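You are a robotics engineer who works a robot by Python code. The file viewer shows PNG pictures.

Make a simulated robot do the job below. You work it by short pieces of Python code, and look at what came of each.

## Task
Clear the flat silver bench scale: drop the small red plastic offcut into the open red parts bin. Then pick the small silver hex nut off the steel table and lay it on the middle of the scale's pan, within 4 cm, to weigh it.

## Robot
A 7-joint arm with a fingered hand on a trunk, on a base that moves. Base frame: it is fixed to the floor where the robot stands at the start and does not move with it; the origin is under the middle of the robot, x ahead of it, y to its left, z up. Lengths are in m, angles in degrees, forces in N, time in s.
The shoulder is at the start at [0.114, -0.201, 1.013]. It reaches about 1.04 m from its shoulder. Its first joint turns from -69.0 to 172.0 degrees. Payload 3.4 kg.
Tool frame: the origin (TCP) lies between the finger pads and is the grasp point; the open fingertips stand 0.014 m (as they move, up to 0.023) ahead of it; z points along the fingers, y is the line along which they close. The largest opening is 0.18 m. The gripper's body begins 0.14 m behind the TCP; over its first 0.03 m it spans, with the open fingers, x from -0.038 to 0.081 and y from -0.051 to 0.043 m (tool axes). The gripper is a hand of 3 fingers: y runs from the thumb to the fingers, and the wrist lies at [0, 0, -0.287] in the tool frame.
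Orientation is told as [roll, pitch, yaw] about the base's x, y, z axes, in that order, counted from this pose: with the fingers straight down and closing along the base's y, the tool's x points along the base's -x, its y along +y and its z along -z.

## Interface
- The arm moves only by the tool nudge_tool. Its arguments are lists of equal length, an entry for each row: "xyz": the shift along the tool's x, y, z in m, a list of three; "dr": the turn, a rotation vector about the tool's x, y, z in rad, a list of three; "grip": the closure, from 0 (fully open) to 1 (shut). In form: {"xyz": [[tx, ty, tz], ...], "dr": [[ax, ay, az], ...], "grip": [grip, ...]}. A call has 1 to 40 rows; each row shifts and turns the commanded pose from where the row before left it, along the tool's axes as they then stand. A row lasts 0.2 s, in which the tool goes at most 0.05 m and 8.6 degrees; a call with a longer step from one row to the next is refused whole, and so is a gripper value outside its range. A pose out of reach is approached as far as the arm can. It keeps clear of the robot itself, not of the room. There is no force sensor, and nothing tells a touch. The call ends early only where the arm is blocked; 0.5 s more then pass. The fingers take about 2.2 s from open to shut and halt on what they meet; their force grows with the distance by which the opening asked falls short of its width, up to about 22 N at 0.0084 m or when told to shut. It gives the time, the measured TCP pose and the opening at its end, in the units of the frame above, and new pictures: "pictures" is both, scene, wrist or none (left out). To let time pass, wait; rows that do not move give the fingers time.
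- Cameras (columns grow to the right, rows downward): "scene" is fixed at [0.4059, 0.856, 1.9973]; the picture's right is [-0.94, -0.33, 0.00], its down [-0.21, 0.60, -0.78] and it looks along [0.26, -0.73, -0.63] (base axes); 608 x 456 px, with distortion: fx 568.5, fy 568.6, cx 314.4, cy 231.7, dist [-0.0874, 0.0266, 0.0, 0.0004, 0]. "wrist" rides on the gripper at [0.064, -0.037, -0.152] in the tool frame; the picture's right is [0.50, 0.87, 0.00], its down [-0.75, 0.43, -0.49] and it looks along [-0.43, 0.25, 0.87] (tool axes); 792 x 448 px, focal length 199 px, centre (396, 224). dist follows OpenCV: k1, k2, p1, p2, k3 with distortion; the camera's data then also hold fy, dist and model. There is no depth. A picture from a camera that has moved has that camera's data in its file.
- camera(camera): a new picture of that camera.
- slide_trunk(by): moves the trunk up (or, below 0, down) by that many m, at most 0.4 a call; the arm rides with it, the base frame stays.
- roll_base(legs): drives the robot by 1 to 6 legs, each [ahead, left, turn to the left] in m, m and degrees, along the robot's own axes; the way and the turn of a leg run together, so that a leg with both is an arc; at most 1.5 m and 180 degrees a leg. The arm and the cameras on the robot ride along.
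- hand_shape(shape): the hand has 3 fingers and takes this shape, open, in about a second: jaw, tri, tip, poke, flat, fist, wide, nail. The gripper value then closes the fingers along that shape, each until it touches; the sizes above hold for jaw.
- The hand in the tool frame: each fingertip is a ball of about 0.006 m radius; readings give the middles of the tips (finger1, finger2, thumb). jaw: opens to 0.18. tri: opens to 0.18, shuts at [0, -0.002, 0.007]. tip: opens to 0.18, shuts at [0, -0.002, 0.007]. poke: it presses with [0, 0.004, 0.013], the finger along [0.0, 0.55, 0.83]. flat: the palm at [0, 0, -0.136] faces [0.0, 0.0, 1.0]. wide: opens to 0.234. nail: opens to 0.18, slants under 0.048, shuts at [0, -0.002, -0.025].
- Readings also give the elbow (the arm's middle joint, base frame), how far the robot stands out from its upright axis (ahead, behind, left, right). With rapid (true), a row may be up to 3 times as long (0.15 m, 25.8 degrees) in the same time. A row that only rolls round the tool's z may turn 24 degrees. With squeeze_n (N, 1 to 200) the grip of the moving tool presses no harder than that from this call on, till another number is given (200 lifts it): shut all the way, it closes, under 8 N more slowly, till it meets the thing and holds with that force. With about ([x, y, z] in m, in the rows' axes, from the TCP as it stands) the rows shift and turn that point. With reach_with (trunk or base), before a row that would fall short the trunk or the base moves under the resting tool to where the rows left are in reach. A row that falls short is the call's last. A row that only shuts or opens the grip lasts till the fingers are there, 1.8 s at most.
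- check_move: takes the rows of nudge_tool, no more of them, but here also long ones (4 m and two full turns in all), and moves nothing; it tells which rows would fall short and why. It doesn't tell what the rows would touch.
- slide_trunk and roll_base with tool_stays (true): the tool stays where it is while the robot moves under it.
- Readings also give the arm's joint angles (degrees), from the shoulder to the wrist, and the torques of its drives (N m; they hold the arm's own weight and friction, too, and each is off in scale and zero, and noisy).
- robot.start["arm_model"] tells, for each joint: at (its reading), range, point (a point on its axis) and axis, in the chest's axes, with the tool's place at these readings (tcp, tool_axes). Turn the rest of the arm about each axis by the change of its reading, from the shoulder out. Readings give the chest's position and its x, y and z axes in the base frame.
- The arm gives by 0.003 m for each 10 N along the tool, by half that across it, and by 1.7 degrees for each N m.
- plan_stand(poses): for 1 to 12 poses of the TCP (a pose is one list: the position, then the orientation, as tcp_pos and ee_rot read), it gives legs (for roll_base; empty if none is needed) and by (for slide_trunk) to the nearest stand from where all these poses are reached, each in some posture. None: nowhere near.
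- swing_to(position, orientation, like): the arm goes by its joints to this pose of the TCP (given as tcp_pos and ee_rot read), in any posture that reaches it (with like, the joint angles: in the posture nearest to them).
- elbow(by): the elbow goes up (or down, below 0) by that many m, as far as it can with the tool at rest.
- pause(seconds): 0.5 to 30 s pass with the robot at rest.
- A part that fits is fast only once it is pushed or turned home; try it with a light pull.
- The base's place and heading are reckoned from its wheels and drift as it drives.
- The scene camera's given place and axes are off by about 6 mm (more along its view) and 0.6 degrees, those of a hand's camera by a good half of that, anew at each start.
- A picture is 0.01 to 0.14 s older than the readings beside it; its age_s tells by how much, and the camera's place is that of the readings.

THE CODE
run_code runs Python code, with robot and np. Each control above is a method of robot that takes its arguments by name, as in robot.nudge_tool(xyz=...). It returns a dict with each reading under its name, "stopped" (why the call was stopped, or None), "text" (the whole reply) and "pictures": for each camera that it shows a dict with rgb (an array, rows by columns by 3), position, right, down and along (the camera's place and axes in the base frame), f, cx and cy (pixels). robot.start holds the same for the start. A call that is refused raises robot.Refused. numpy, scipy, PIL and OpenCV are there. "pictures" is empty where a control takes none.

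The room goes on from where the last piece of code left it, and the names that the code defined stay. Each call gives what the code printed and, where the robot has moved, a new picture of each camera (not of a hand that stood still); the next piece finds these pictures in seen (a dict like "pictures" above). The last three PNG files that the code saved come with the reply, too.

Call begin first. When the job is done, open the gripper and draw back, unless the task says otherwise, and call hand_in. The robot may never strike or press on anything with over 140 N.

Request:
begin()

```text
The code runs in /workdir/runs/start0.
clock: 0.0
tcp_pos: [0.3437, -0.3973, 1.0347]
ee_rot: [0.0, 0.1, 0.0]
finger_gap: 0.18
shape: jaw
fingertips: [[0.0826, 0.0488, 0.0062], [-0.0829, 0.0481, 0.0071], [0.0007, -0.0959, 0.0073]]
joint angles: [49.9, 139.6, -15.5, 112.6, -42.7, 94.4, 93.6]
joint torques: [0.78, 9.97, 4.75, -8.85, 1.03, -0.21, 0.01]
elbow: [-0.0096, -0.4573, 1.276]
trunk travel left (down, up): [-0.125, 0.417]
robot x, y, heading: [-0.0012, 0.0028, 0.2]
stands out: [0.435, 0.268, 0.252, 0.544]
chest position: [0.098, -0.0053, 1.0185]
chest axes: [[0.9475, 0.0017, -0.3198], [0.0, 1.0, 0.0052], [0.3198, -0.0049, 0.9475]]
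at 0 s; pictures: scene, wrist
```

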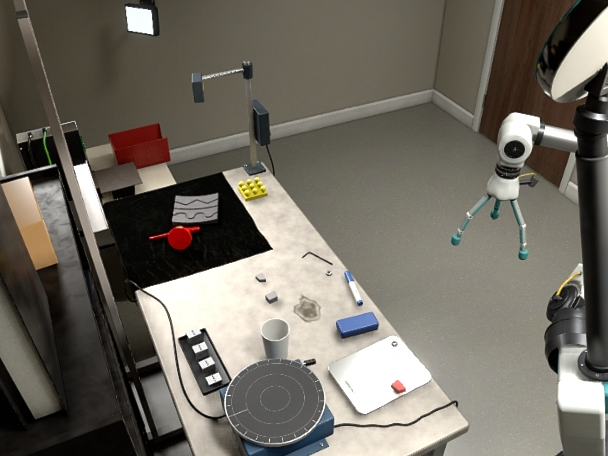

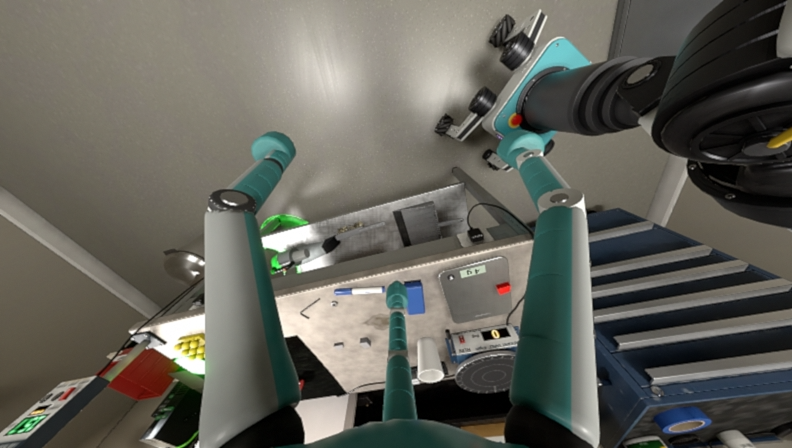

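```python
import numpy as np, cv2, os
from PIL import Image
s=robot.start
for k,v in s.items():
    if k!='pictures': print(k,v)
for c,p in s['pictures'].items():
    print(c,{k:v for k,v in p.items() if k!='rgb'})
print(os.getcwd(), os.listdir('.'))
def crop(p,box,scale,name):
    im=Image.fromarray(p['rgb']).crop(box)
    im=im.resize((int(im.width*scale),int(im.height*scale)),Image.BICUBIC); im.save(name)
crop(s['pictures']['scene'],(220,230,480,456),4,'a.png')
crop(s['pictures']['scene'],(50,50,310,280),4,'b.png')
crop(s['pictures']['wrist'],(270,230,570,420),4,'c.png')
```

```text
stopped None
text clock: 0.0
tcp_pos: [0.3437, -0.3973, 1.0347]
ee_rot: [0.0, 0.1, 0.0]
finger_gap: 0.18
shape: jaw
fingertips: [[0.0826, 0.0488, 0.0062], [-0.0829, 0.0481, 0.0071], [0.0007, -0.0959, 0.0073]]
joint angles: [49.9, 139.6, -15.5, 112.6, -42.7, 94.4, 93.6]
joint torques: [0.78, 9.97, 4.75, -8.85, 1.03, -0.21, 0.01]
elbow: [-0.0096, -0.4573, 1.276]
trunk travel left (down, up): [-0.125, 0.417]
robot x, y, heading: [-0.0012, 0.0028, 0.2]
stands out: [0.435, 0.268, 0.252, 0.544]
chest position: [0.098, -0.0053, 1.0185]
chest axes: [[0.9475, 0.0017, -0.3198], [0.0, 1.0, 0.0052], [0.3198, -0.0049, 0.9475]]
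clock 0.0
tcp_pos [0.3437, -0.3973, 1.0347]
ee_rot [0.0, 0.1, 0.0]
finger_gap 0.18
shape jaw
fingertips [[0.0826, 0.0488, 0.0062], [-0.0829, 0.0481, 0.0071], [0.0007, -0.0959, 0.0073]]
joint angles [49.9, 139.6, -15.5, 112.6, -42.7, 94.4, 93.6]
joint torques [0.78, 9.97, 4.75, -8.85, 1.03, -0.21, 0.01]
elbow [-0.0096, -0.4573, 1.276]
trunk travel left (down, up) [-0.125, 0.417]
robot x, y, heading [-0.0012, 0.0028, 0.2]
stands out [0.435, 0.268, 0.252, 0.544]
chest position [0.098, -0.0053, 1.0185]
chest axes [[0.9475, 0.0017, -0.3198], [0.0, 1.0, 0.0052], [0.3198, -0.0049, 0.9475]]
arm_model {'at': [49.91, 139.55, -15.46, 112.63, -42.68, 94.39, 93.56], 'range': [[-66.0, 170.0], [-23.0, 147.0], [-147.0, 147.0], [2.0, 144.0], [-164.0, 164.0], [-115.0, 115.0], [-172.0, 172.0]], 'point': [[0.017, -0.1208, 0.0005], [0.0168, -0.1957, 0.0009], [-0.0507, -0.2702, 0.0577], [-0.184, -0.4505, 0.2103], [-0.0877, -0.4649, 0.2772], [0.1303, -0.3835, 0.3698], [0.148, -0.3841, 0.3177]], 'axis': [[-0.0017, -1.0, 0.0049], [-0.6419, -0.0027, -0.7668], [-0.5846, -0.6454, 0.4917], [-0.3072, 0.737, 0.6021], [0.918, 0.0628, 0.3915], [-0.0559, 0.998, -0.0291], [0.3212, -0.0096, -0.947]], 'slides': [False, False, False, False, False, False, False], 'tcp': [0.2226, -0.3863, 0.0978], 'tool_axes': [[-0.947, -0.0002, -0.3212], [0.0029, 1.0, -0.0092], [0.3212, -0.0096, -0.947]]}
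scene {'position': array([0.4059, 0.856 , 1.9973]), 'right': array([-0.9433, -0.3319,  0.    ]), 'down': array([-0.2097,  0.596 , -0.7751]), 'along': array([ 0.2572, -0.7312, -0.6318]), 'f': 568.5, 'cx': 314.4, 'cy': 231.7, 'fy': 568.6, 'dist': array([-0.0874,  0.0266,  0.    ,  0.0004,  0.    ]), 'model': 'radial', 'age_s': 0.085}
wrist {'position': array([ 0.2799, -0.4357,  1.1849]), 'right': array([-0.5007,  0.8656,  0.004 ]), 'down': array([0.7542, 0.434 , 0.4928]), 'along': array([ 0.4249,  0.2497, -0.8702]), 'f': 199.3, 'cx': 396.0, 'cy': 224.0, 'age_s': 0.087}
/workdir/runs/start0 ['now.json', '.link', '.new', '.mark', '.shown', 'printed.txt', 'pics']
at 0 s; pictures: a.png, b.png, c.png
```

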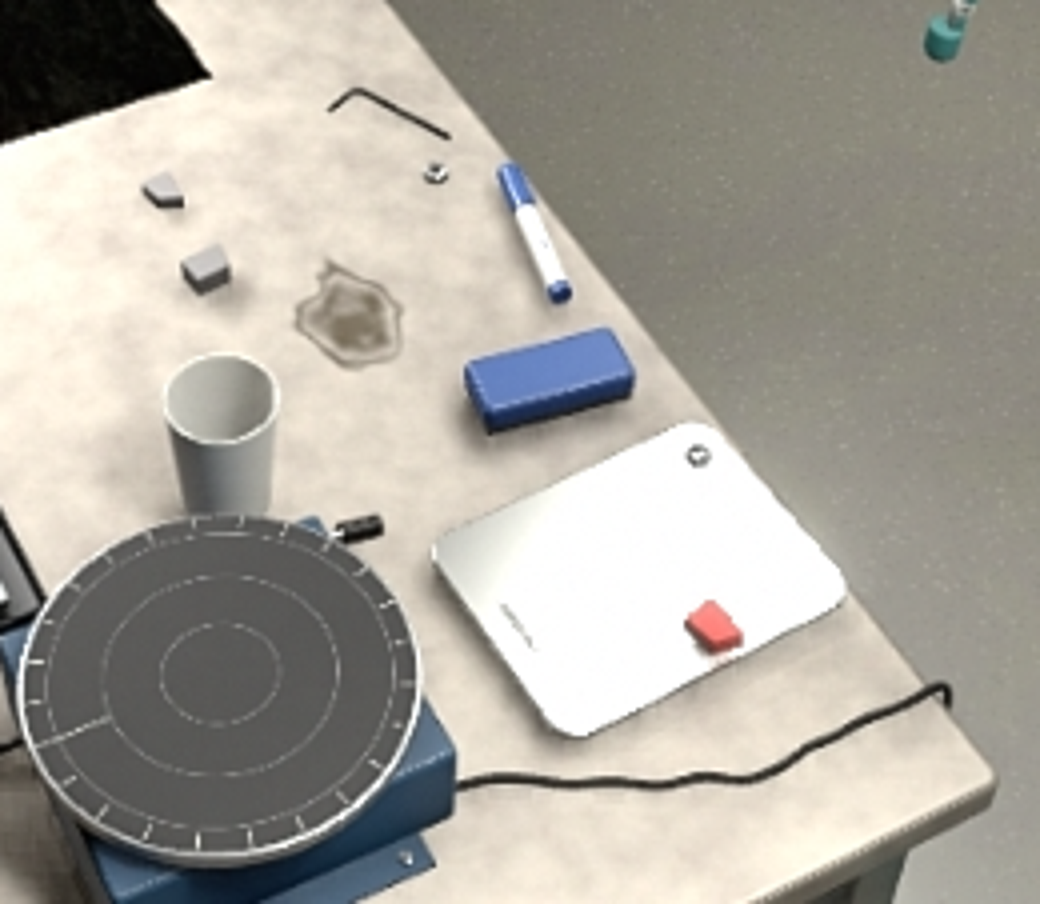

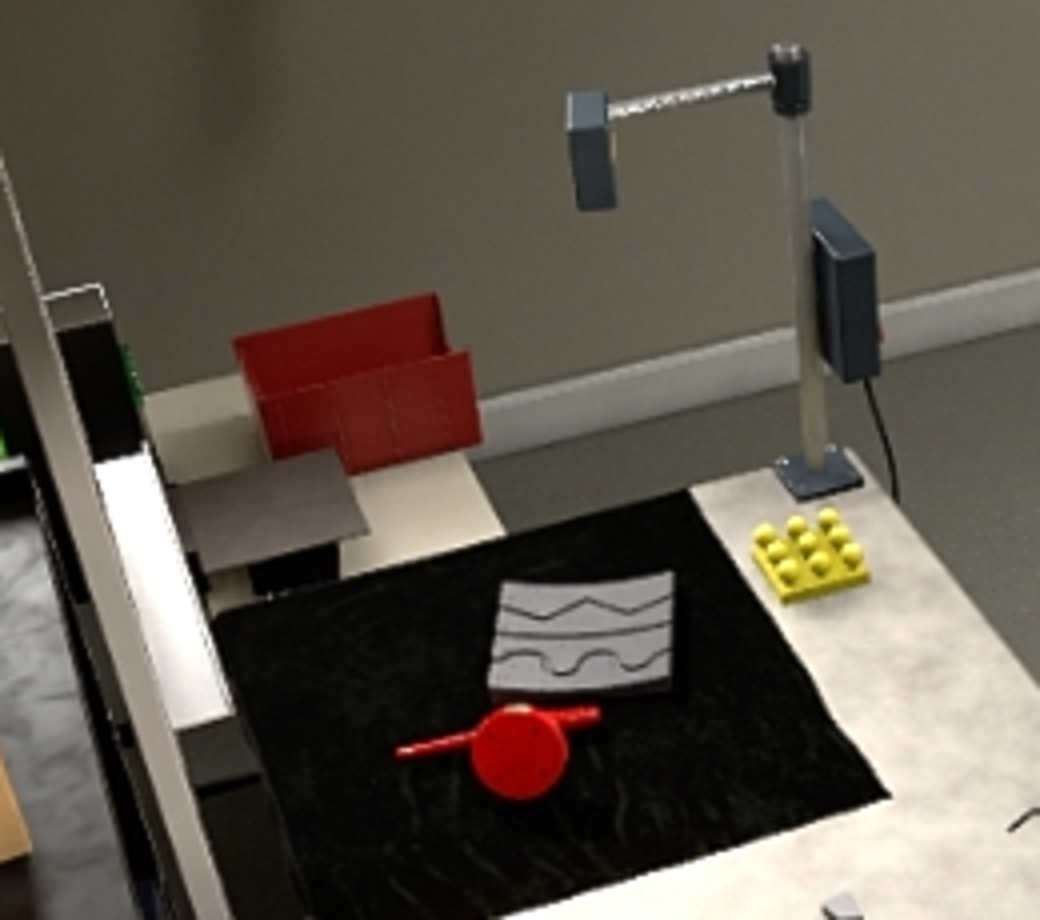

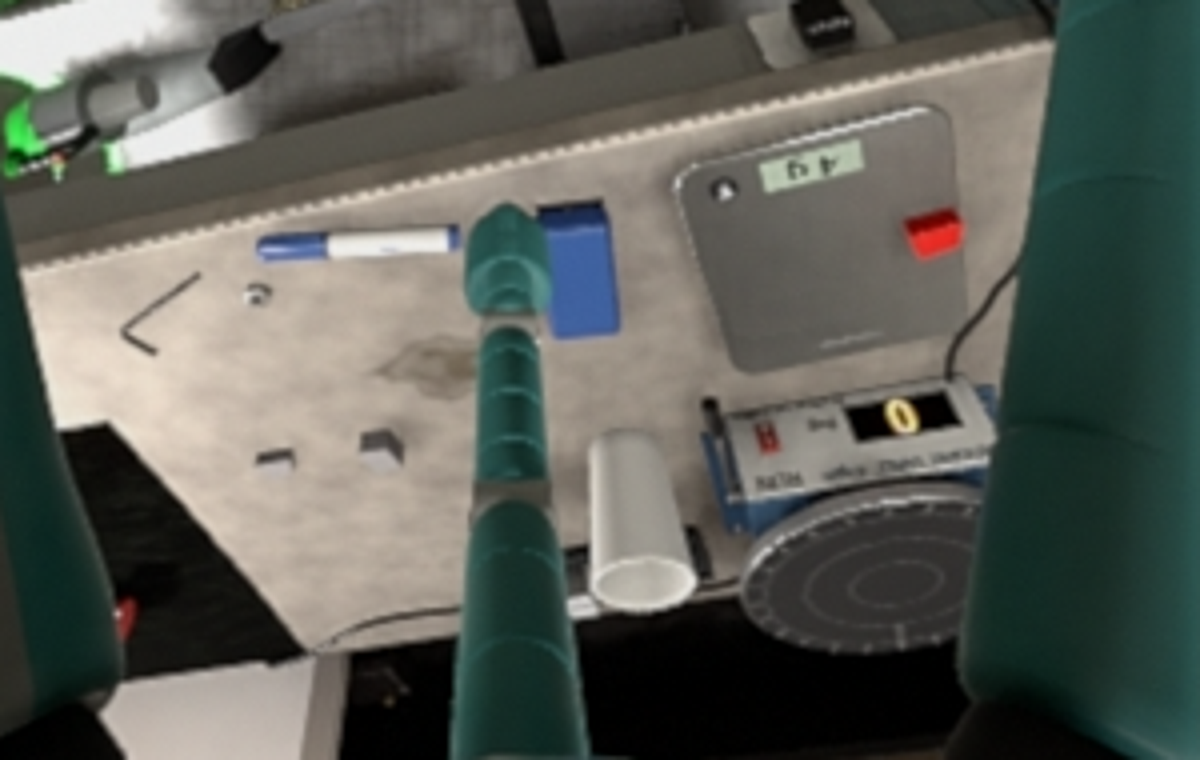

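```python
from scipy.spatial.transform import Rotation as Rot
def ray(p,uv):
    K=np.array([[p['f'],0,p['cx']],[0,p.get('fy',p['f']),p['cy']],[0,0,1.]])
    d=p.get('dist',None)
    if d is None: x=(uv[0]-p['cx'])/p['f']; y=(uv[1]-p['cy'])/p['f']
    else: x,y=cv2.undistortPoints(np.array([[uv]],float),K,np.array(d,float))[0,0]
    v=x*np.array(p['right'])+y*np.array(p['down'])+np.array(p['along'])
    return np.array(p['position'],float),v/np.linalg.norm(v)
def proj(p,X):
    d=np.array(X,float)-p['position']; z=d@p['along']; x=d@p['right']/z; y=d@p['down']/z
    if p.get('dist') is not None:
        k1,k2,p1,p2,k3=p['dist']; r=x*x+y*y; g=1+k1*r+k2*r*r+k3*r**3
        x,y=x*g+2*p1*x*y+p2*(r+2*x*x), y*g+p1*(r+2*y*y)+2*p2*x*y
    return np.array([p['f']*x+p['cx'],p.get('fy',p['f'])*y+p['cy']])
def tri(obs):
    A=np.zeros((3,3));b=np.zeros(3);R=[ray(p,uv) for p,uv in obs]
    for o,v in R:
        M=np.eye(3)-np.outer(v,v);A+=M;b+=M@o
    X=np.linalg.solve(A,b)
    return X.round(4),[round(float(np.linalg.norm(np.cross(X-o,v))),4) for o,v in R]
def onz(p,uv,z):
    o,v=ray(p,uv); return (o+v*(z-o[2])/v[2]).round(4)
S0=s['pictures']['scene'];W0=s['pictures']['wrist']
A=lambda x,y:(220+x/4-.5,230+y/4-.5); B=lambda x,y:(50+x/4-.5,50+y/4-.5); C=lambda x,y:(270+x/4-.5,230+y/4-.5)
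for n,a,c in [('nut',(436,173),(257,294)),('red',(714,622),(934,238)),('btn',(698,455),(723,189)),('hexkey',(357,91),(124,333)),('hexend',(450,137),(200,274)),('cloth',(213,76),(108,423)),('cup',(221,399),(643,583)),('tt',(220,674),(896,584))]:
    print(n,tri([(S0,A(*a)),(W0,C(*c))]))
print('bin',tri([(S0,B(468,350)),(W0,(139,398))]),tri([(S0,B(436,293)),(W0,(109,385))]))
crop(W0,(0,280,270,448),4,'c.png')
```

```text
nut (array([ 0.7834, -0.3509,  0.8017]), [0.0032, 0.0032])
red (array([ 0.4869, -0.002 ,  0.8267]), [0.0031, 0.0031])
btn (array([ 0.5277, -0.1361,  0.8161]), [0.0036, 0.0036])
hexkey (array([ 0.873 , -0.4206,  0.8012]), [0.0031, 0.0031])
hexend (array([ 0.7858, -0.3934,  0.8007]), [0.0038, 0.0038])
cloth (array([ 0.9881, -0.3986,  0.8019]), [0.003, 0.003])
cup (array([ 0.8156, -0.0113,  0.897 ]), [0.0036, 0.0036])
tt (array([0.7405, 0.172 , 0.887 ]), [0.0039, 0.0039])
bin (array([ 1.628 , -0.8226,  0.8496]), [0.0135, 0.0135]) (array([ 1.787 , -0.9998,  0.7906]), [0.0184, 0.0184])
at 0 s; pictures: c.png
```

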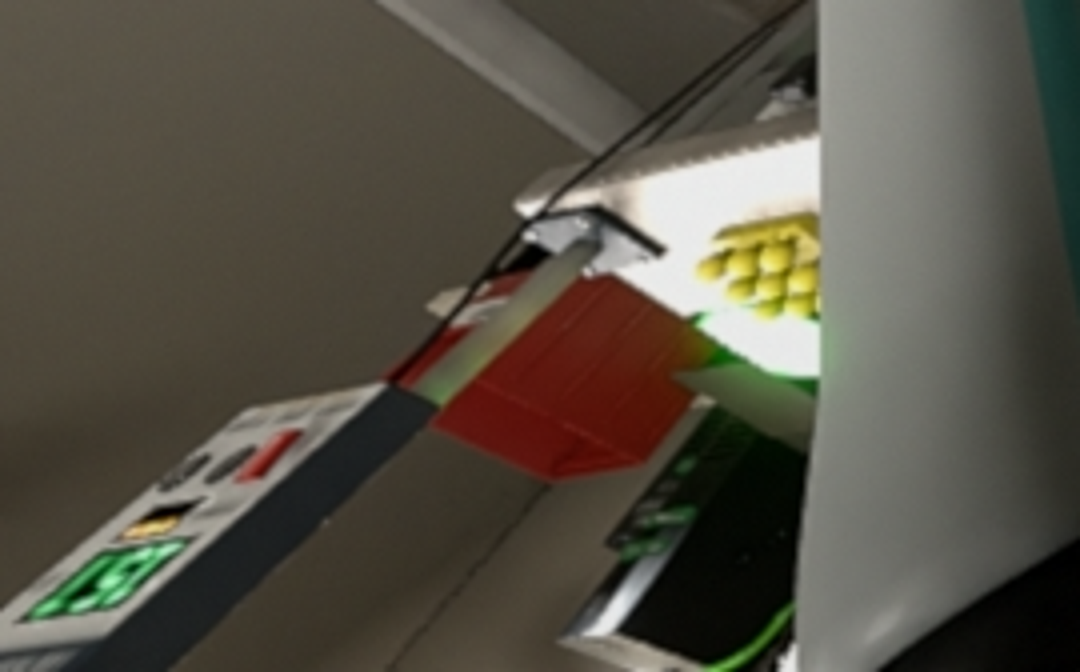

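```python
for n,uv in [('near corner',(469,423)),('far corner',(263,162)),('left far',(104,203)),('left',(137,290)),('leftnear',(190,455)),('edge',(370,291))]:
    print(n,onz(S0,uv,0.80))
for a,c in [((468,350),(433,427)),((257,398),(640,462)),((234,340),(555,480)),((436,293),(395,380)),((480,443),(607,276)),((459,451),(430,303))]:
    print(a,tri([(S0,B(*a)),(W0,(c[0]/4-.5,280+c[1]/4-.5))]))
def topview(p,z,x0,x1,y0,y1,res,name,grid=0.1):
    xs=np.arange(x1,x0,-res); ys=np.arange(y1,y0,-res)
    X,Y=np.meshgrid(xs,ys,indexing='ij')
    P=np.stack([X,Y,np.full_like(X,z)],-1).reshape(-1,3)
    uv=proj(p,P).reshape(2,*X.shape).astype(np.float32)
    im=cv2.remap(p['rgb'],uv[0],uv[1],cv2.INTER_CUBIC)
    dep=((P-p['position'])@p['along']).reshape(X.shape); im[dep<0.01]=0
    ov=im.copy()
    for x in np.arange(np.ceil(x0/grid)*grid,x1,grid):
        r=int(round((x1-x)/res)); cv2.line(ov,(0,r),(im.shape[1],r),(0,255,255),1); cv2.putText(im,'%.2f'%x,(2,r-2),0,0.4,(255,255,0),1);cv2.putText(ov,'%.2f'%x,(2,r-2),0,0.4,(255,255,0),1)
    for y in np.arange(np.ceil(y0/grid)*grid,y1,grid):
        c=int(round((y1-y)/res)); cv2.line(ov,(c,0),(c,im.shape[0]),(0,255,255),1); cv2.putText(im,'%.2f'%y,(c+2,12),0,0.4,(255,255,0),1); cv2.putText(ov,'%.2f'%y,(c+2,12),0,0.4,(255,255,0),1)
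    im=cv2.addWeighted(im,0.7,ov,0.3,0)
    Image.fromarray(im).save(name); return im
topview(S0,0.8,0,2.2,-1.5,0.6,0.002,'a.png')
topview(S0,0.0,-0.8,2.6,-3,0.6,0.004,'b.png',0.2)
topview(W0,0.0,-1.2,2.6,-3,1.2,0.004,'c.png',0.2)
```

```text
near corner [0.3058 0.0293 0.8   ]
far corner [ 1.228  -0.8718  0.8   ]
left far [ 1.6623 -0.4325  0.8   ]
left [ 1.3017 -0.0939  0.8   ]
leftnear [0.8936 0.3231 0.8   ]
edge [ 0.6459 -0.3223  0.8   ]
(468, 350) (array([ 1.7185, -0.959 ,  0.7878]), [0.0115, 0.0115])
(257, 398) (array([ 1.9176, -0.8355,  0.7432]), [0.0032, 0.0032])
(234, 340) (array([ 2.0091, -0.9235,  0.7492]), [0.0045, 0.0045])
(436, 293) (array([ 1.85  , -1.0871,  0.7417]), [0.0127, 0.0127])
(480, 443) (array([ 1.7314, -0.9598,  0.6458]), [0.0066, 0.0066])
(459, 451) (array([ 1.8207, -1.0748,  0.6229]), [0.0574, 0.0574])
at 0 s; pictures: a.png, b.png, c.png
```

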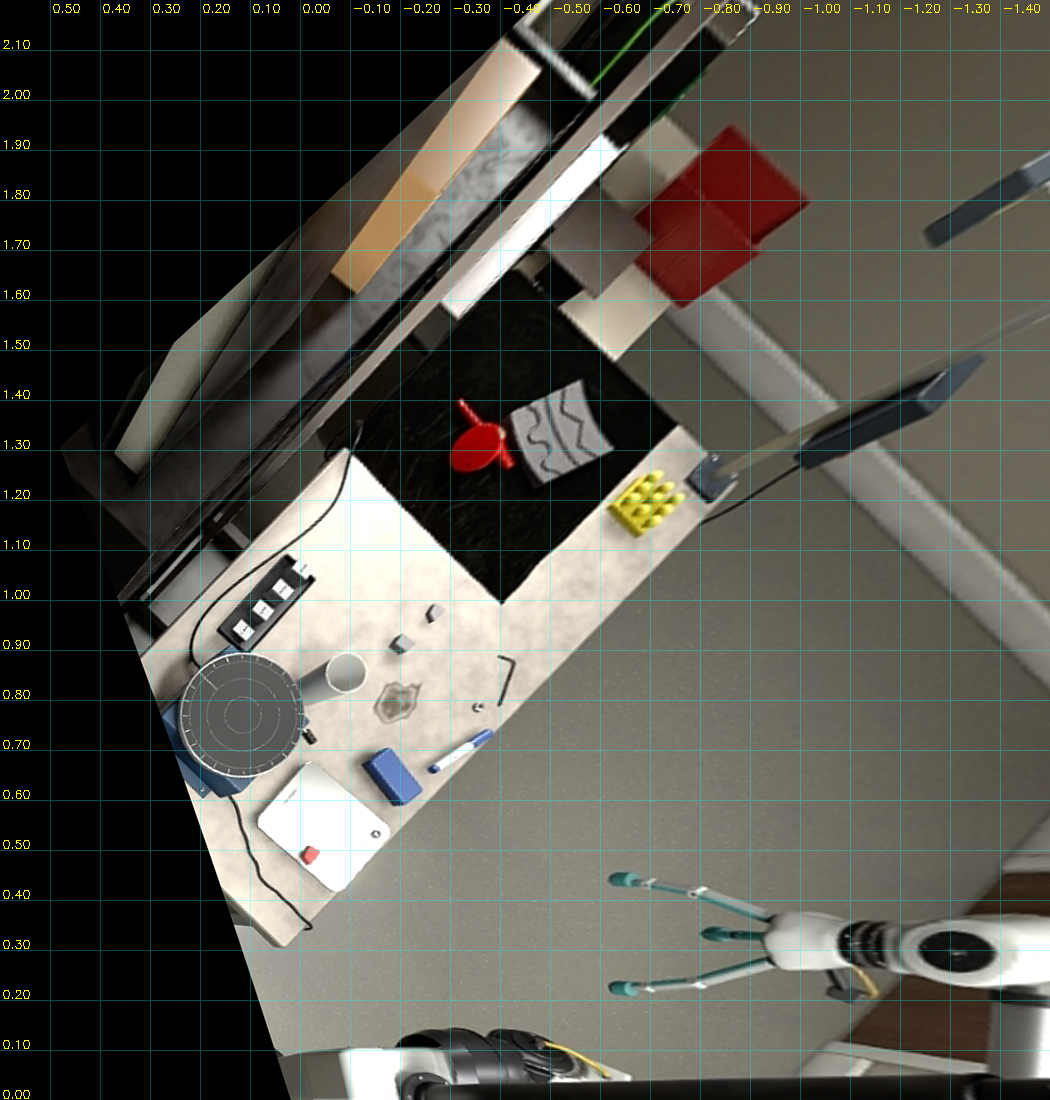

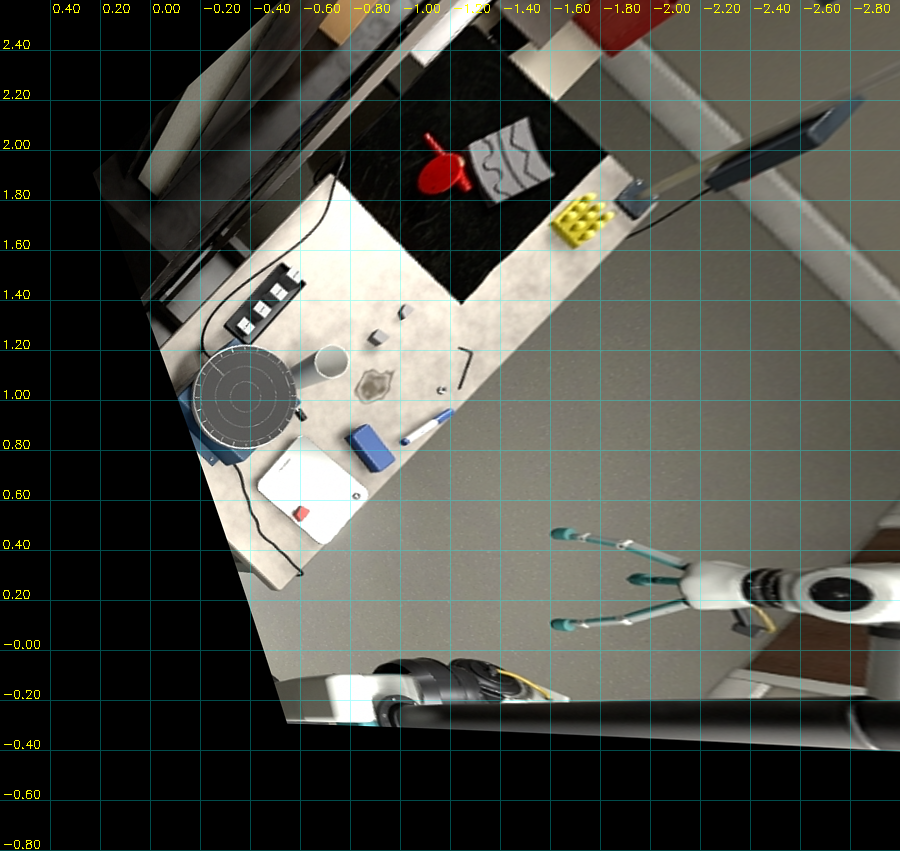

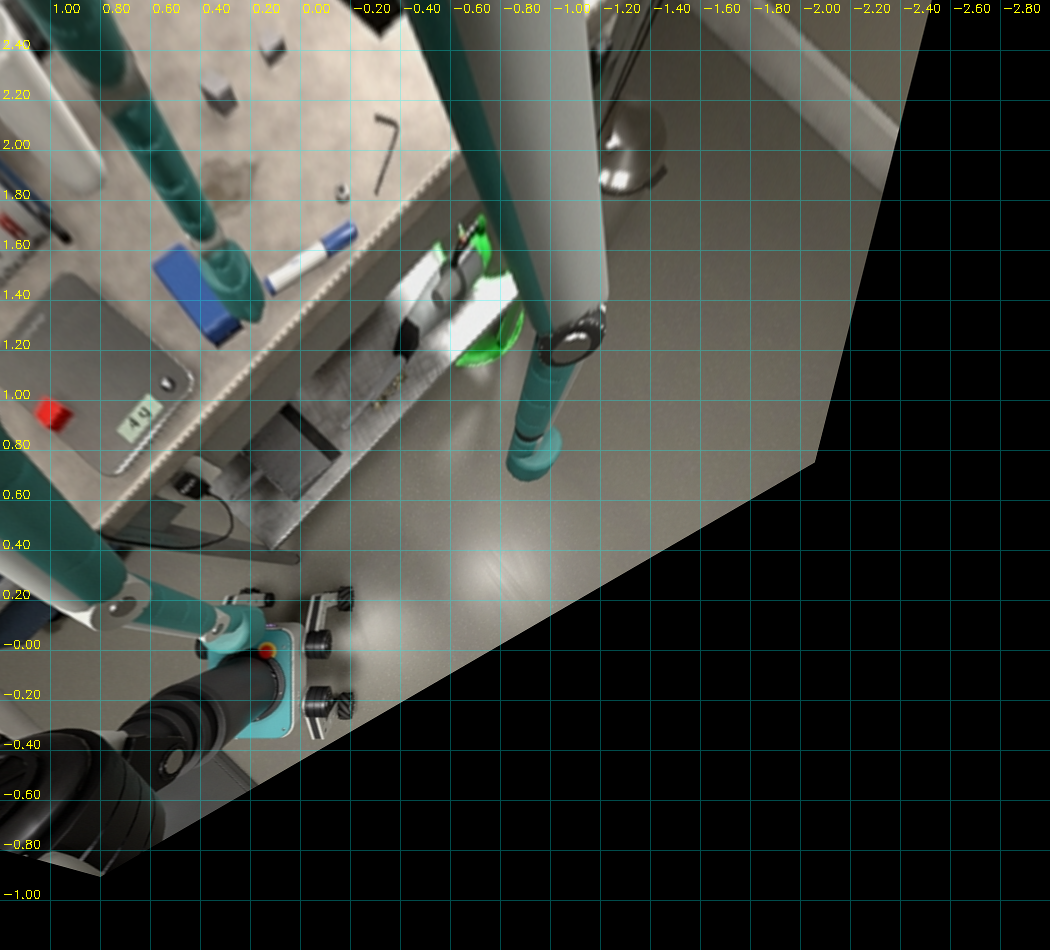

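```python
R0=np.diag([-1.,1,-1])
def Rof(rpy): return Rot.from_euler('xyz',rpy,degrees=True).as_matrix()@R0
state={'r':s,'grip':0.0}
def upd(r):
    state['r']=r; return r
def show(r,keys=('stopped','clock','tcp_pos','ee_rot','finger_gap','fingertips','joint angles','elbow','robot x, y, heading','stands out','trunk travel left (down, up)')):
    for k in keys:
        if k in r: print(' ',k,r[k])
def rows_to(pos,rpy,step=0.03,astep=6,frm=None,grip=None):
    r=state['r']
    p0=np.array(r['tcp_pos'] if frm is None else frm[0],float); Ra=Rof(r['ee_rot'] if frm is None else frm[1])
    p1=np.array(pos,float); Rb=Rof(rpy)
    rv=Rot.from_matrix(Ra.T@Rb).as_rotvec()
    n=int(max(1,np.ceil(np.linalg.norm(p1-p0)/step),np.ceil(np.degrees(np.linalg.norm(rv))/astep)))
    xyz=[];dr=[];Rc=Ra
    for i in range(n):
        xyz.append((Rc.T@(p1-p0)/n).tolist()); dr.append((rv/n).tolist()); Rc=Rc@Rot.from_rotvec(rv/n).as_matrix()
    g=state['grip'] if grip is None else grip
    return dict(xyz=xyz,dr=dr,grip=[g]*n)
def goto(pos,rpy,step=0.03,astep=6,grip=None,pictures=None,**kw):
    rw=rows_to(pos,rpy,step,astep,grip=grip)
    if grip is not None: state['grip']=grip
    n=len(rw['xyz'])
    for i in range(0,n,40):
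        a={k:v[i:i+40] for k,v in rw.items()}
        if pictures and i+40>=n: a['pictures']=pictures
        r=upd(robot.nudge_tool(**a,**kw))
        if r['stopped']: print('STOPPED',r['stopped']); break
    return r
def chk(pos,rpy):
    rw=rows_to(pos,rpy,0.05,8); print(robot.check_move(**rw)['text'])
chk([0.487,-0.002,0.97],[0,0,0])
chk([0.487,-0.002,0.83],[0,0,0])
chk([0.487,-0.002,0.83],[0,0,45])
chk([0.487,-0.002,0.83],[0,0,-45])
print(robot.plan_stand(poses=[[0.487,-0.002,0.83,0,0,0],[0.487,-0.002,1.0,0,0,0],[0.783,-0.351,0.80,0,0,0]])['text'])
```

```text
would fall short: row 9 (row 9: joint 2 at its end (1 is at the shoulder); short by 0.042 m and 0.0 degrees; another posture of the arm reaches the last pose; with reach_with the robot looks for a place from which the rows are in reach)
fingertips at the last pose, as now bent (base frame): [[0.402, 0.047, 0.964], [0.568, 0.047, 0.964], [0.485, -0.097, 0.964]]
would fall short: row 10 (row 10: joint 2 at its end (1 is at the shoulder); short by 0.034 m and 0.0 degrees; another posture of the arm reaches the last pose; with reach_with the robot looks for a place from which the rows are in reach)
fingertips at the last pose, as now bent (base frame): [[0.402, 0.047, 0.824], [0.568, 0.047, 0.824], [0.485, -0.097, 0.824]]
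would fall short: row 10 (row 10: joint 2 at its end (1 is at the shoulder); short by 0.034 m and 3.0 degrees; another posture of the arm reaches the last pose; with reach_with the robot looks for a place from which the rows are in reach)
fingertips at the last pose, as now bent (base frame): [[0.393, -0.025, 0.824], [0.51, 0.092, 0.824], [0.553, -0.068, 0.824]]
would fall short: row 8, 9, 10 (row 8: joint 2, 7 at its end (1 is at the shoulder); short by 0.039 m and 4.0 degrees; another posture of the arm reaches the last pose; with reach_with the robot looks for a place from which the rows are in reach)
fingertips at the last pose, as now bent (base frame): [[0.46, 0.092, 0.824], [0.578, -0.026, 0.824], [0.417, -0.069, 0.824]]
legs: [[0.075, -0.075, 0.0]]
by: 0.0
at 0 s; pictures: scene, wrist
```

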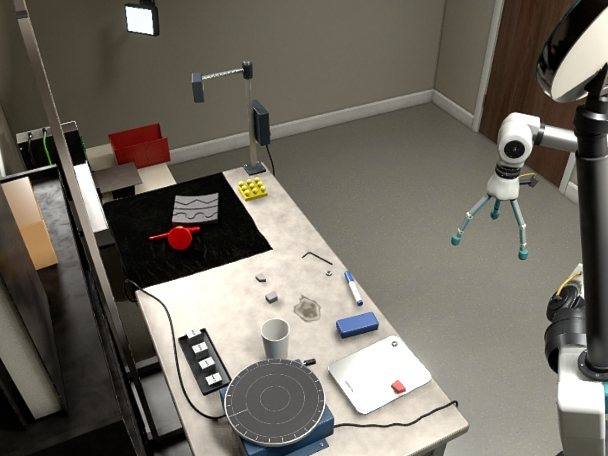

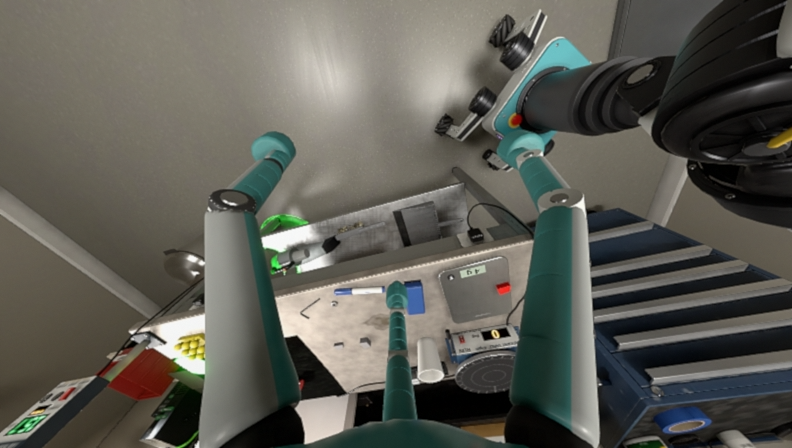

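```python
O=np.array([0.3058,0.0293]); U=np.array([1.228-0.3058,-0.8718-0.0293]); U/=np.linalg.norm(U); N=np.array([-U[1],U[0]])
def un(X): d=np.array(X[:2])-O; return np.array([d@U,d@N]).round(3)
def xy(u,n): return O+u*U+n*N
print(U,N,np.degrees(np.arctan2(N[1],N[0])))
for n,uv in [('room corner',(433,101)),('door',(478,133)),('door r',(565,195)),('wall',(270,140))]:
    X=onz(S0,uv,0); print(n,X,un(X))
for n,uv in [('panel',(610,58)),('panel',(616,0)),('cab',(620,210)),('cab',(592,214)),('leg',(455,168)),('bowl',(185,270)),('green',(285,222)),('skirt',(670,222)),('skirt',(690,160))]:
    X=onz(W0,uv,0); print(n,X,un(X))
chk([0.3437,-0.3973,1.10],[0,0,150])
r=goto([0.3437,-0.3973,1.10],[0,0,150],astep=8,pictures='both'); show(r)
```

```text
[ 0.71524183 -0.69887705] [0.69887705 0.71524183] 45.66302143615408
room corner [ 0.8804 -3.2922  0.    ] [ 2.732 -1.974]
door [ 0.4862 -2.8975  0.    ] [ 2.175 -1.967]
door r [-0.1158 -2.3037 -0.    ] [ 1.329 -1.963]
wall [ 1.8454 -2.3053  0.    ] [ 2.733 -0.594]
panel [-0.4079  0.3234  0.    ] [-0.716 -0.288]
panel [-0.5343  0.1631  0.    ] [-0.694 -0.491]
cab [0.0287 1.1332 0.    ] [-0.97   0.596]
cab [0.1398 0.9995 0.    ] [-0.797  0.578]
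leg [0.3561 0.0159 0.    ] [0.045 0.026]
bowl [ 2.0386 -1.3182  0.    ] [2.181 0.247]
green [ 1.2201 -0.7554  0.    ] [1.202 0.078]
skirt [-0.0894  1.52    0.    ] [-1.324  0.79 ]
skirt [-0.3643  1.1718  0.    ] [-1.278  0.349]
every row is in reach
fingertips at the last pose, as now bent (base frame): [[0.389, -0.479, 1.094], [0.246, -0.396, 1.093], [0.39, -0.313, 1.093]]
  stopped None
  clock 5.0
  tcp_pos [0.343, -0.3958, 1.1017]
  ee_rot [-0.1, -0.2, 149.7]
  finger_gap 0.18
  fingertips [[0.0826, 0.0488, 0.0062], [-0.0829, 0.0481, 0.0071], [0.0007, -0.0959, 0.0073]]
  joint angles [46.4, 132.0, -0.3, 102.5, -44.4, 109.0, -50.2]
  elbow [0.0235, -0.4883, 1.2589]
  robot x, y, heading [-0.0012, 0.0028, 0.2]
  stands out [0.443, 0.268, 0.252, 0.571]
  trunk travel left (down, up) [-0.125, 0.417]
at 5 s; pictures: scene, wrist
```

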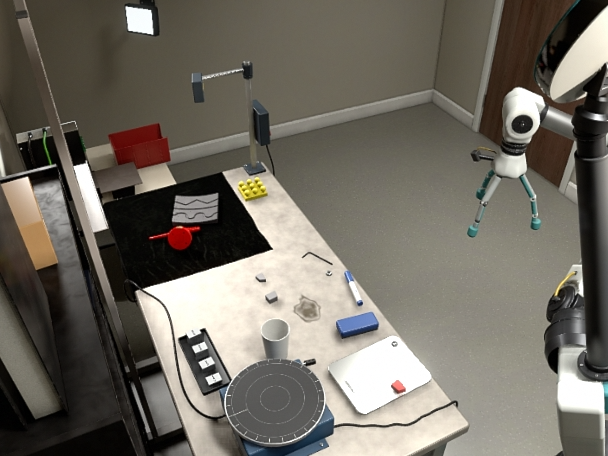

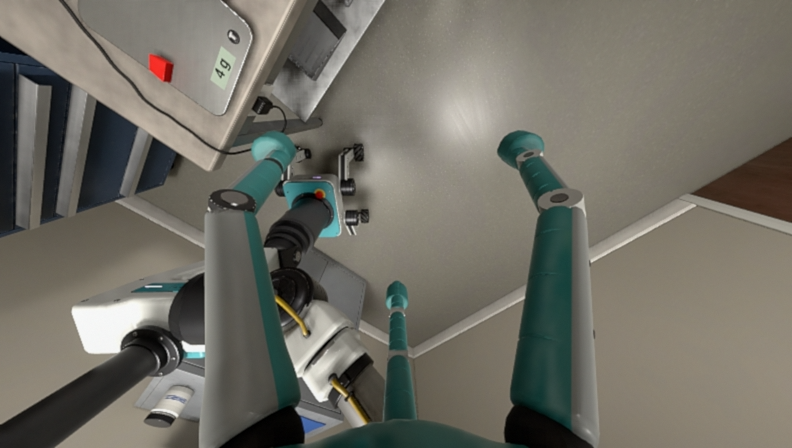

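```python
def drive_to(x,y,h=None):
    rx,ry,rh=state['r']['robot x, y, heading']
    c,sn=np.cos(np.radians(rh)),np.sin(np.radians(rh))
    dx,dy=x-rx,y-ry
    legs=[[c*dx+sn*dy,-sn*dx+c*dy,0]]
    L=np.hypot(*legs[0][:2])
    if L>1.4: legs=[[legs[0][0]/2,legs[0][1]/2,0]]*2
    if L<0.003: legs=[]
    if h is not None and abs(h-rh)>0.5: legs.append([0,0,h-rh])
    return upd(robot.roll_base(legs=[[float(a) for a in l] for l in legs]))
r=drive_to(*xy(0.03,-0.5),45.7); show(r)
r=upd(robot.slide_trunk(by=0.2)); show(r); print(r['chest position'],r['chest axes'])
```

```text
stopped None
  clock 9.5
  tcp_pos [0.4994, -0.377, 1.1001]
  ee_rot [-0.1, -0.2, -164.4]
  finger_gap 0.18
  fingertips [[0.0826, 0.0488, 0.0062], [-0.0829, 0.0481, 0.0071], [0.0007, -0.0959, 0.0073]]
  joint angles [46.4, 132.0, -0.3, 102.4, -44.4, 109.0, -50.2]
  elbow [0.339, -0.6699, 1.253]
  robot x, y, heading [-0.02, -0.3485, 45.7]
  stands out [0.442, 0.277, 0.267, 0.572]
  trunk travel left (down, up) [-0.124, 0.418]
  stopped None
  clock 12.6
  tcp_pos [0.5, -0.3761, 1.3]
  ee_rot [0.0, -0.1, -164.5]
  finger_gap 0.18
  fingertips [[0.0826, 0.0488, 0.0062], [-0.0829, 0.0481, 0.0071], [0.0007, -0.0959, 0.0073]]
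  joint angles [13.1, 128.8, 12.7, 93.9, -48.3, 107.2, -48.2]
  elbow [0.3498, -0.6725, 1.4678]
  robot x, y, heading [-0.0202, -0.3486, 45.7]
  stands out [0.444, 0.278, 0.267, 0.583]
  trunk travel left (down, up) [-0.324, 0.218]
[-0.0059, -0.338, 1.2166] [[0.6964, 0.7156, -0.0545], [-0.7165, 0.6976, 0.0055], [0.042, 0.0352, 0.9985]]
at 13 s; pictures: scene, wrist
```

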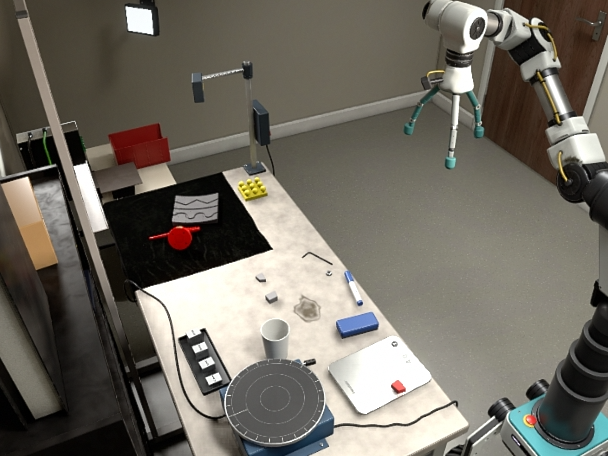

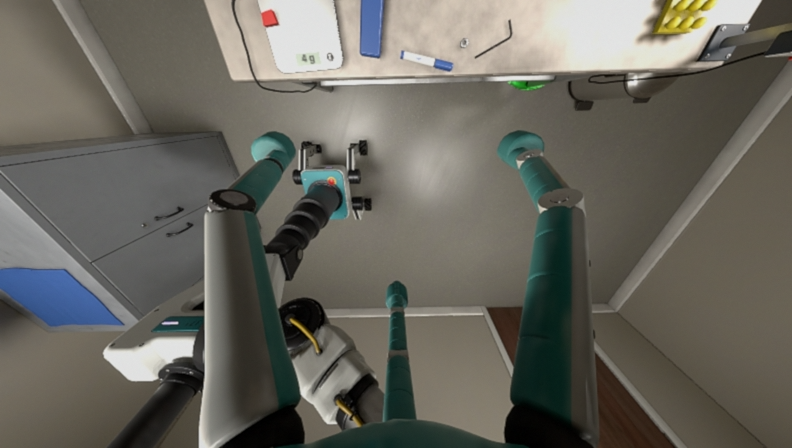

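```python
chk([0.487,-0.002,1.0],[0,0,135])
r=goto([0.487,-0.002,1.0],[0,0,135],pictures='both'); show(r)
W1=r['pictures']['wrist']; S1=r['pictures']['scene']
crop(W1,(270,40,570,300),4,'a.png')
```

```text
every row is in reach
fingertips at the last pose, as now bent (base frame): [[0.511, -0.095, 0.994], [0.394, 0.022, 0.994], [0.554, 0.065, 0.994]]
  stopped None
  clock 16.7
  tcp_pos [0.4856, -0.0043, 1.0016]
  ee_rot [-0.1, -0.1, 134.9]
  finger_gap 0.18
  fingertips [[0.0826, 0.0488, 0.0062], [-0.0829, 0.0481, 0.0071], [0.0007, -0.0959, 0.0073]]
  joint angles [-66.1, 146.9, 67.2, 80.2, -71.1, 82.4, 43.0]
  elbow [0.5031, -0.3621, 1.3251]
  robot x, y, heading [-0.0201, -0.3486, 45.7]
  stands out [0.703, 0.276, 0.267, 0.476]
  trunk travel left (down, up) [-0.324, 0.218]
at 17 s; pictures: scene, wrist, a.png
```

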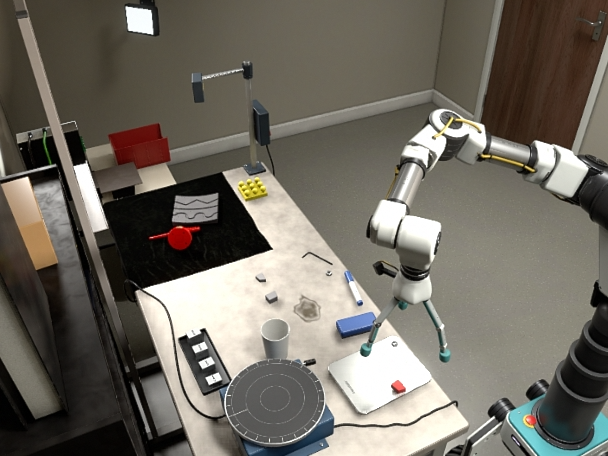

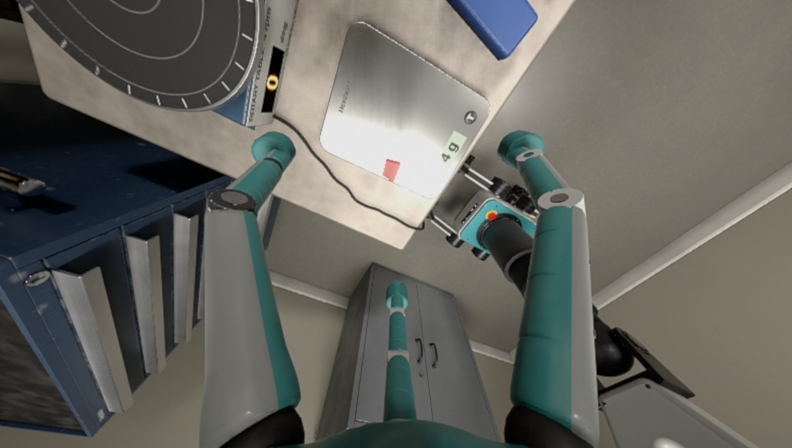

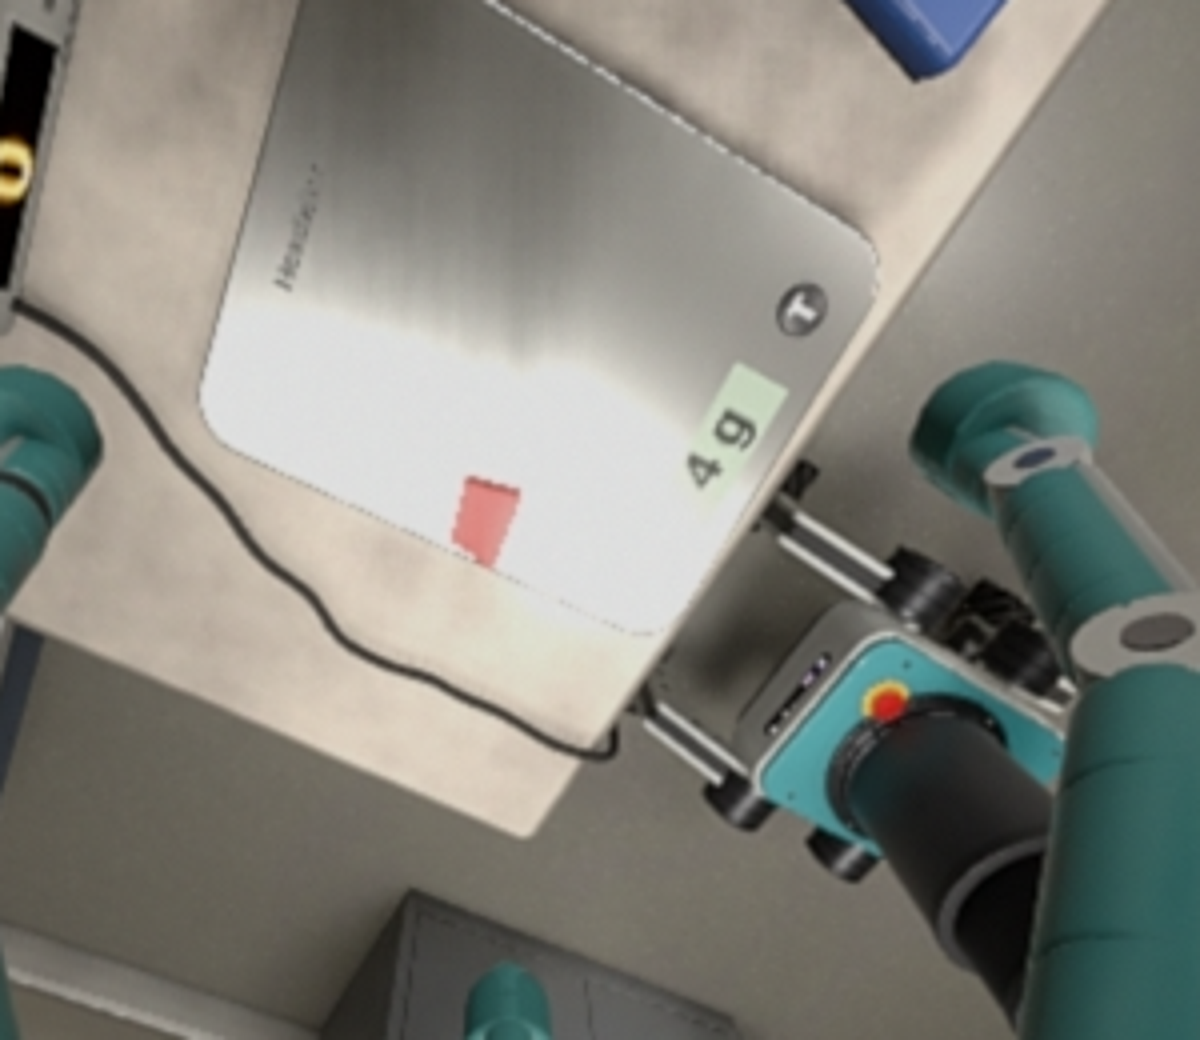

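```python
r=upd(robot.elbow(by=-0.15)); show(r)
r=upd(robot.hand_shape(shape='tip')); show(r)
r=goto([0.487,-0.002,0.89],[0,0,135],pictures='both'); show(r)
W2=r['pictures']['wrist']; S2=r['pictures']['scene']
topview(W2,0.826,0.40,0.70,-0.2,0.12,0.0004,'a.png',0.02)
```

```text
stopped None
  clock 17.2
  tcp_pos [0.4856, -0.0044, 1.0017]
  ee_rot [-0.2, -0.1, 135.0]
  finger_gap 0.18
  fingertips [[0.0826, 0.0488, 0.0062], [-0.0829, 0.0481, 0.0071], [0.0007, -0.0959, 0.0073]]
  joint angles [-66.0, 146.9, 67.1, 80.2, -71.1, 82.4, 43.0]
  elbow [0.5031, -0.3621, 1.3251]
  robot x, y, heading [-0.0202, -0.3486, 45.7]
  stands out [0.703, 0.276, 0.267, 0.476]
  trunk travel left (down, up) [-0.324, 0.218]
  stopped None
  clock 18.1
  tcp_pos [0.4855, -0.0043, 1.0018]
  ee_rot [-0.2, -0.1, 135.0]
  finger_gap 0.18
  fingertips [[0.0826, 0.0488, 0.0062], [-0.0829, 0.0481, 0.0071], [0.0007, -0.0959, 0.0073]]
  joint angles [-66.0, 146.9, 67.1, 80.1, -71.1, 82.4, 43.0]
  elbow [0.5031, -0.3621, 1.3251]
  robot x, y, heading [-0.0202, -0.3486, 45.7]
  stands out [0.703, 0.276, 0.267, 0.476]
  trunk travel left (down, up) [-0.324, 0.218]
  stopped None
  clock 18.7
  tcp_pos [0.4863, -0.0053, 0.9924]
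  ee_rot [-0.1, -0.1, 135.0]
  finger_gap 0.18
  fingertips [[0.0826, 0.0488, 0.0062], [-0.0829, 0.0481, 0.0071], [0.0007, -0.0959, 0.0073]]
  joint angles [-66.6, 146.8, 66.6, 80.3, -71.4, 81.5, 43.0]
  elbow [0.5041, -0.3609, 1.3218]
  robot x, y, heading [-0.0202, -0.3486, 45.7]
  stands out [0.704, 0.276, 0.267, 0.476]
  trunk travel left (down, up) [-0.324, 0.218]
at 19 s; pictures: scene, wrist, a.png
```

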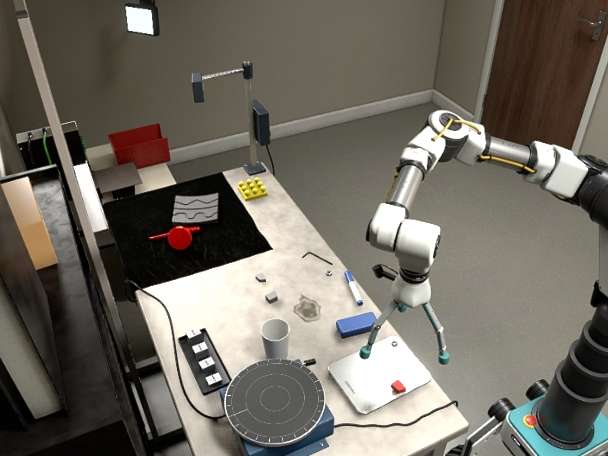

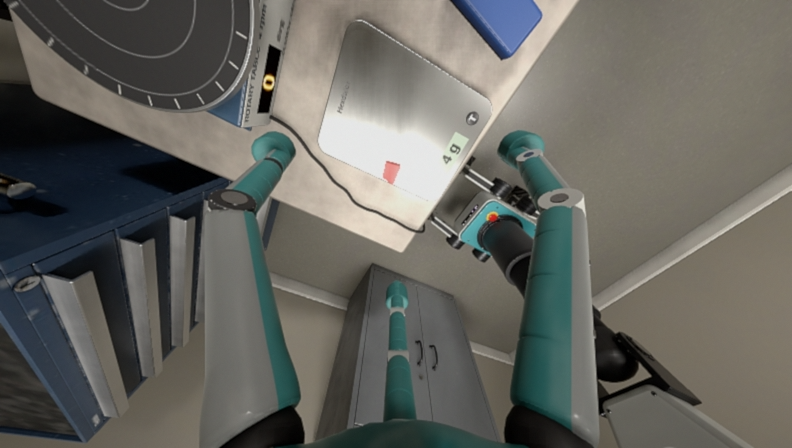

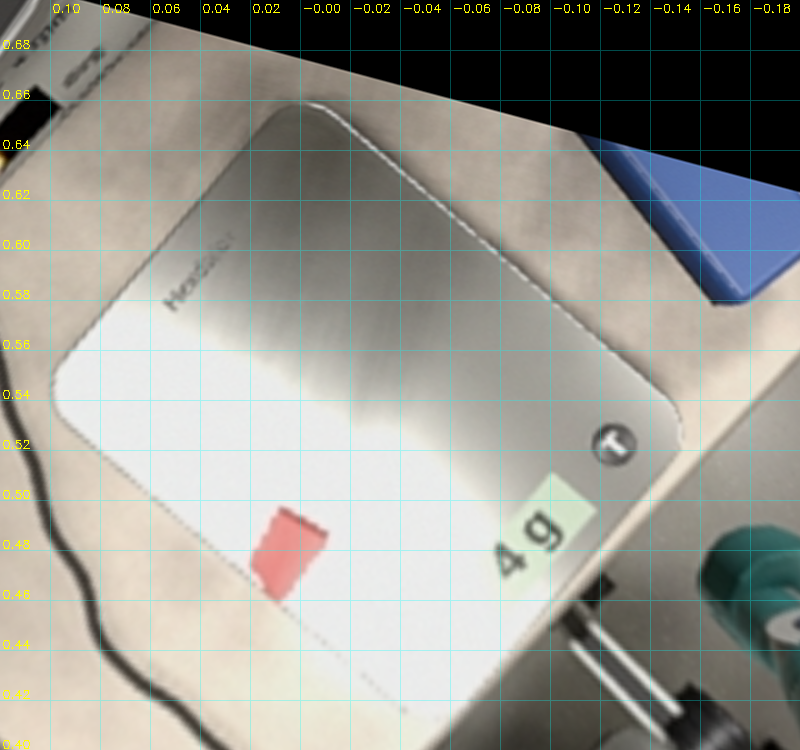

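```python
print(state['r']['text'])
AM=robot.start['arm_model']
q0=np.array(AM['at']); PT=np.array(AM['point']); AX=np.array(AM['axis']); AX/=np.linalg.norm(AX,axis=1)[:,None]; RG=np.array(AM['range'])
T0=np.array(AM['tcp']); TA=np.array(AM['tool_axes']).T
def fk(q,r=None):
    r=r or state['r']
    R=np.eye(3);t=np.zeros(3);pts=[]
    for i in range(7):
        pts.append(R@PT[i]+t)
        Ri=Rot.from_rotvec(AX[i]*np.radians(q[i]-q0[i])).as_matrix()
        t=t+R@(PT[i]-Ri@PT[i]); R=R@Ri
    Cp=np.array(r['chest position']); CA=np.array(r['chest axes']).T
    return Cp+CA@(R@T0+t), CA@R@TA, np.array([Cp+CA@p for p in pts])
p,R,pts=fk(state['r']['joint angles']); print(p,R.round(2),pts.round(3))
from scipy.optimize import least_squares
def iks(pos,rpy,n=60,r=None):
    Rt=Rof(rpy);out=[];rng=np.random.default_rng(0)
    for k in range(n):
        qi=rng.uniform(RG[:,0],RG[:,1])
        def f(q):
            p,R,_=fk(q,r); return np.r_[(p-pos)*3,Rot.from_matrix(Rt.T@R).as_rotvec(), 0.01*((q-RG.mean(1))/(RG[:,1]-RG[:,0])*2)**3]
        so=least_squares(f,qi,bounds=(RG[:,0],RG[:,1]),max_nfev=60)
        if np.linalg.norm(so.fun[:6])<0.005:
            m=np.min(np.minimum(so.x-RG[:,0],RG[:,1]-so.x))
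            if not any(np.abs(so.x-o[1]).max()<10 for o in out): out.append((m,so.x,fk(so.x,r)[2][3]))
    out.sort(key=lambda a:-a[0])
    for m,q,e in out: print(round(m),q.round(),e.round(2))
    return out
for z in (1.0,0.83):
    print(z); o=iks(np.array([0.487,-0.002,z]),[0,0,135],20)
```

```text
clock: 18.7
tcp_pos: [0.4863, -0.0053, 0.9924]
ee_rot: [-0.1, -0.1, 135.0]
finger_gap: 0.18
shape: tip
fingertips: [[0.0826, 0.0488, 0.0062], [-0.0829, 0.0481, 0.0071], [0.0007, -0.0959, 0.0073]]
joint angles: [-66.6, 146.8, 66.6, 80.3, -71.4, 81.5, 43.0]
joint torques: [25.11, 0.36, 6.99, -3.8, 0.96, -0.29, 0.05]
elbow: [0.5041, -0.3609, 1.3218]
out of reach, approached as far as the arm can: row 1 (row 1: joint 1, 2 at its end (1 is at the shoulder); short by 0.02 m and 0.0 degrees)
joints allow a turn about the tool's z of: [130.0, -210.0]
trunk travel left (down, up): [-0.324, 0.218]
robot x, y, heading: [-0.0202, -0.3486, 45.7]
stands out: [0.704, 0.276, 0.267, 0.476]
chest position: [-0.0056, -0.335, 1.2189]
chest axes: [[0.6964, 0.7154, -0.0563], [-0.7164, 0.6977, 0.0038], [0.042, 0.0377, 0.9984]]
[ 0.48268235 -0.00504093  0.99442416] [[ 0.71 -0.71  0.01]
 [-0.71 -0.71  0.  ]
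 [ 0.   -0.   -1.  ]] [[ 0.093 -0.407  1.218]
 [ 0.146 -0.459  1.218]
 [ 0.255 -0.439  1.252]
 [ 0.504 -0.359  1.324]
 [ 0.539 -0.246  1.317]
 [ 0.481 -0.005  1.282]
 [ 0.481 -0.005  1.227]]
1.0
27 [ 108.   34. -103.   78.  -77.   88.   43.] [ 0.51 -0.36  1.29]
27 [ 107.   36.  -99.  101.  101.  -88. -115.] [ 0.51 -0.37  1.3 ]
0.83
36 [ 88.  34. -98.  77. -91.  79.  44.] [ 0.52 -0.35  1.19]
35 [  87.   36.  -97.  100.   84.  -80. -114.] [ 0.52 -0.36  1.18]
at 19 s; pictures: none, as the robot has not moved
```

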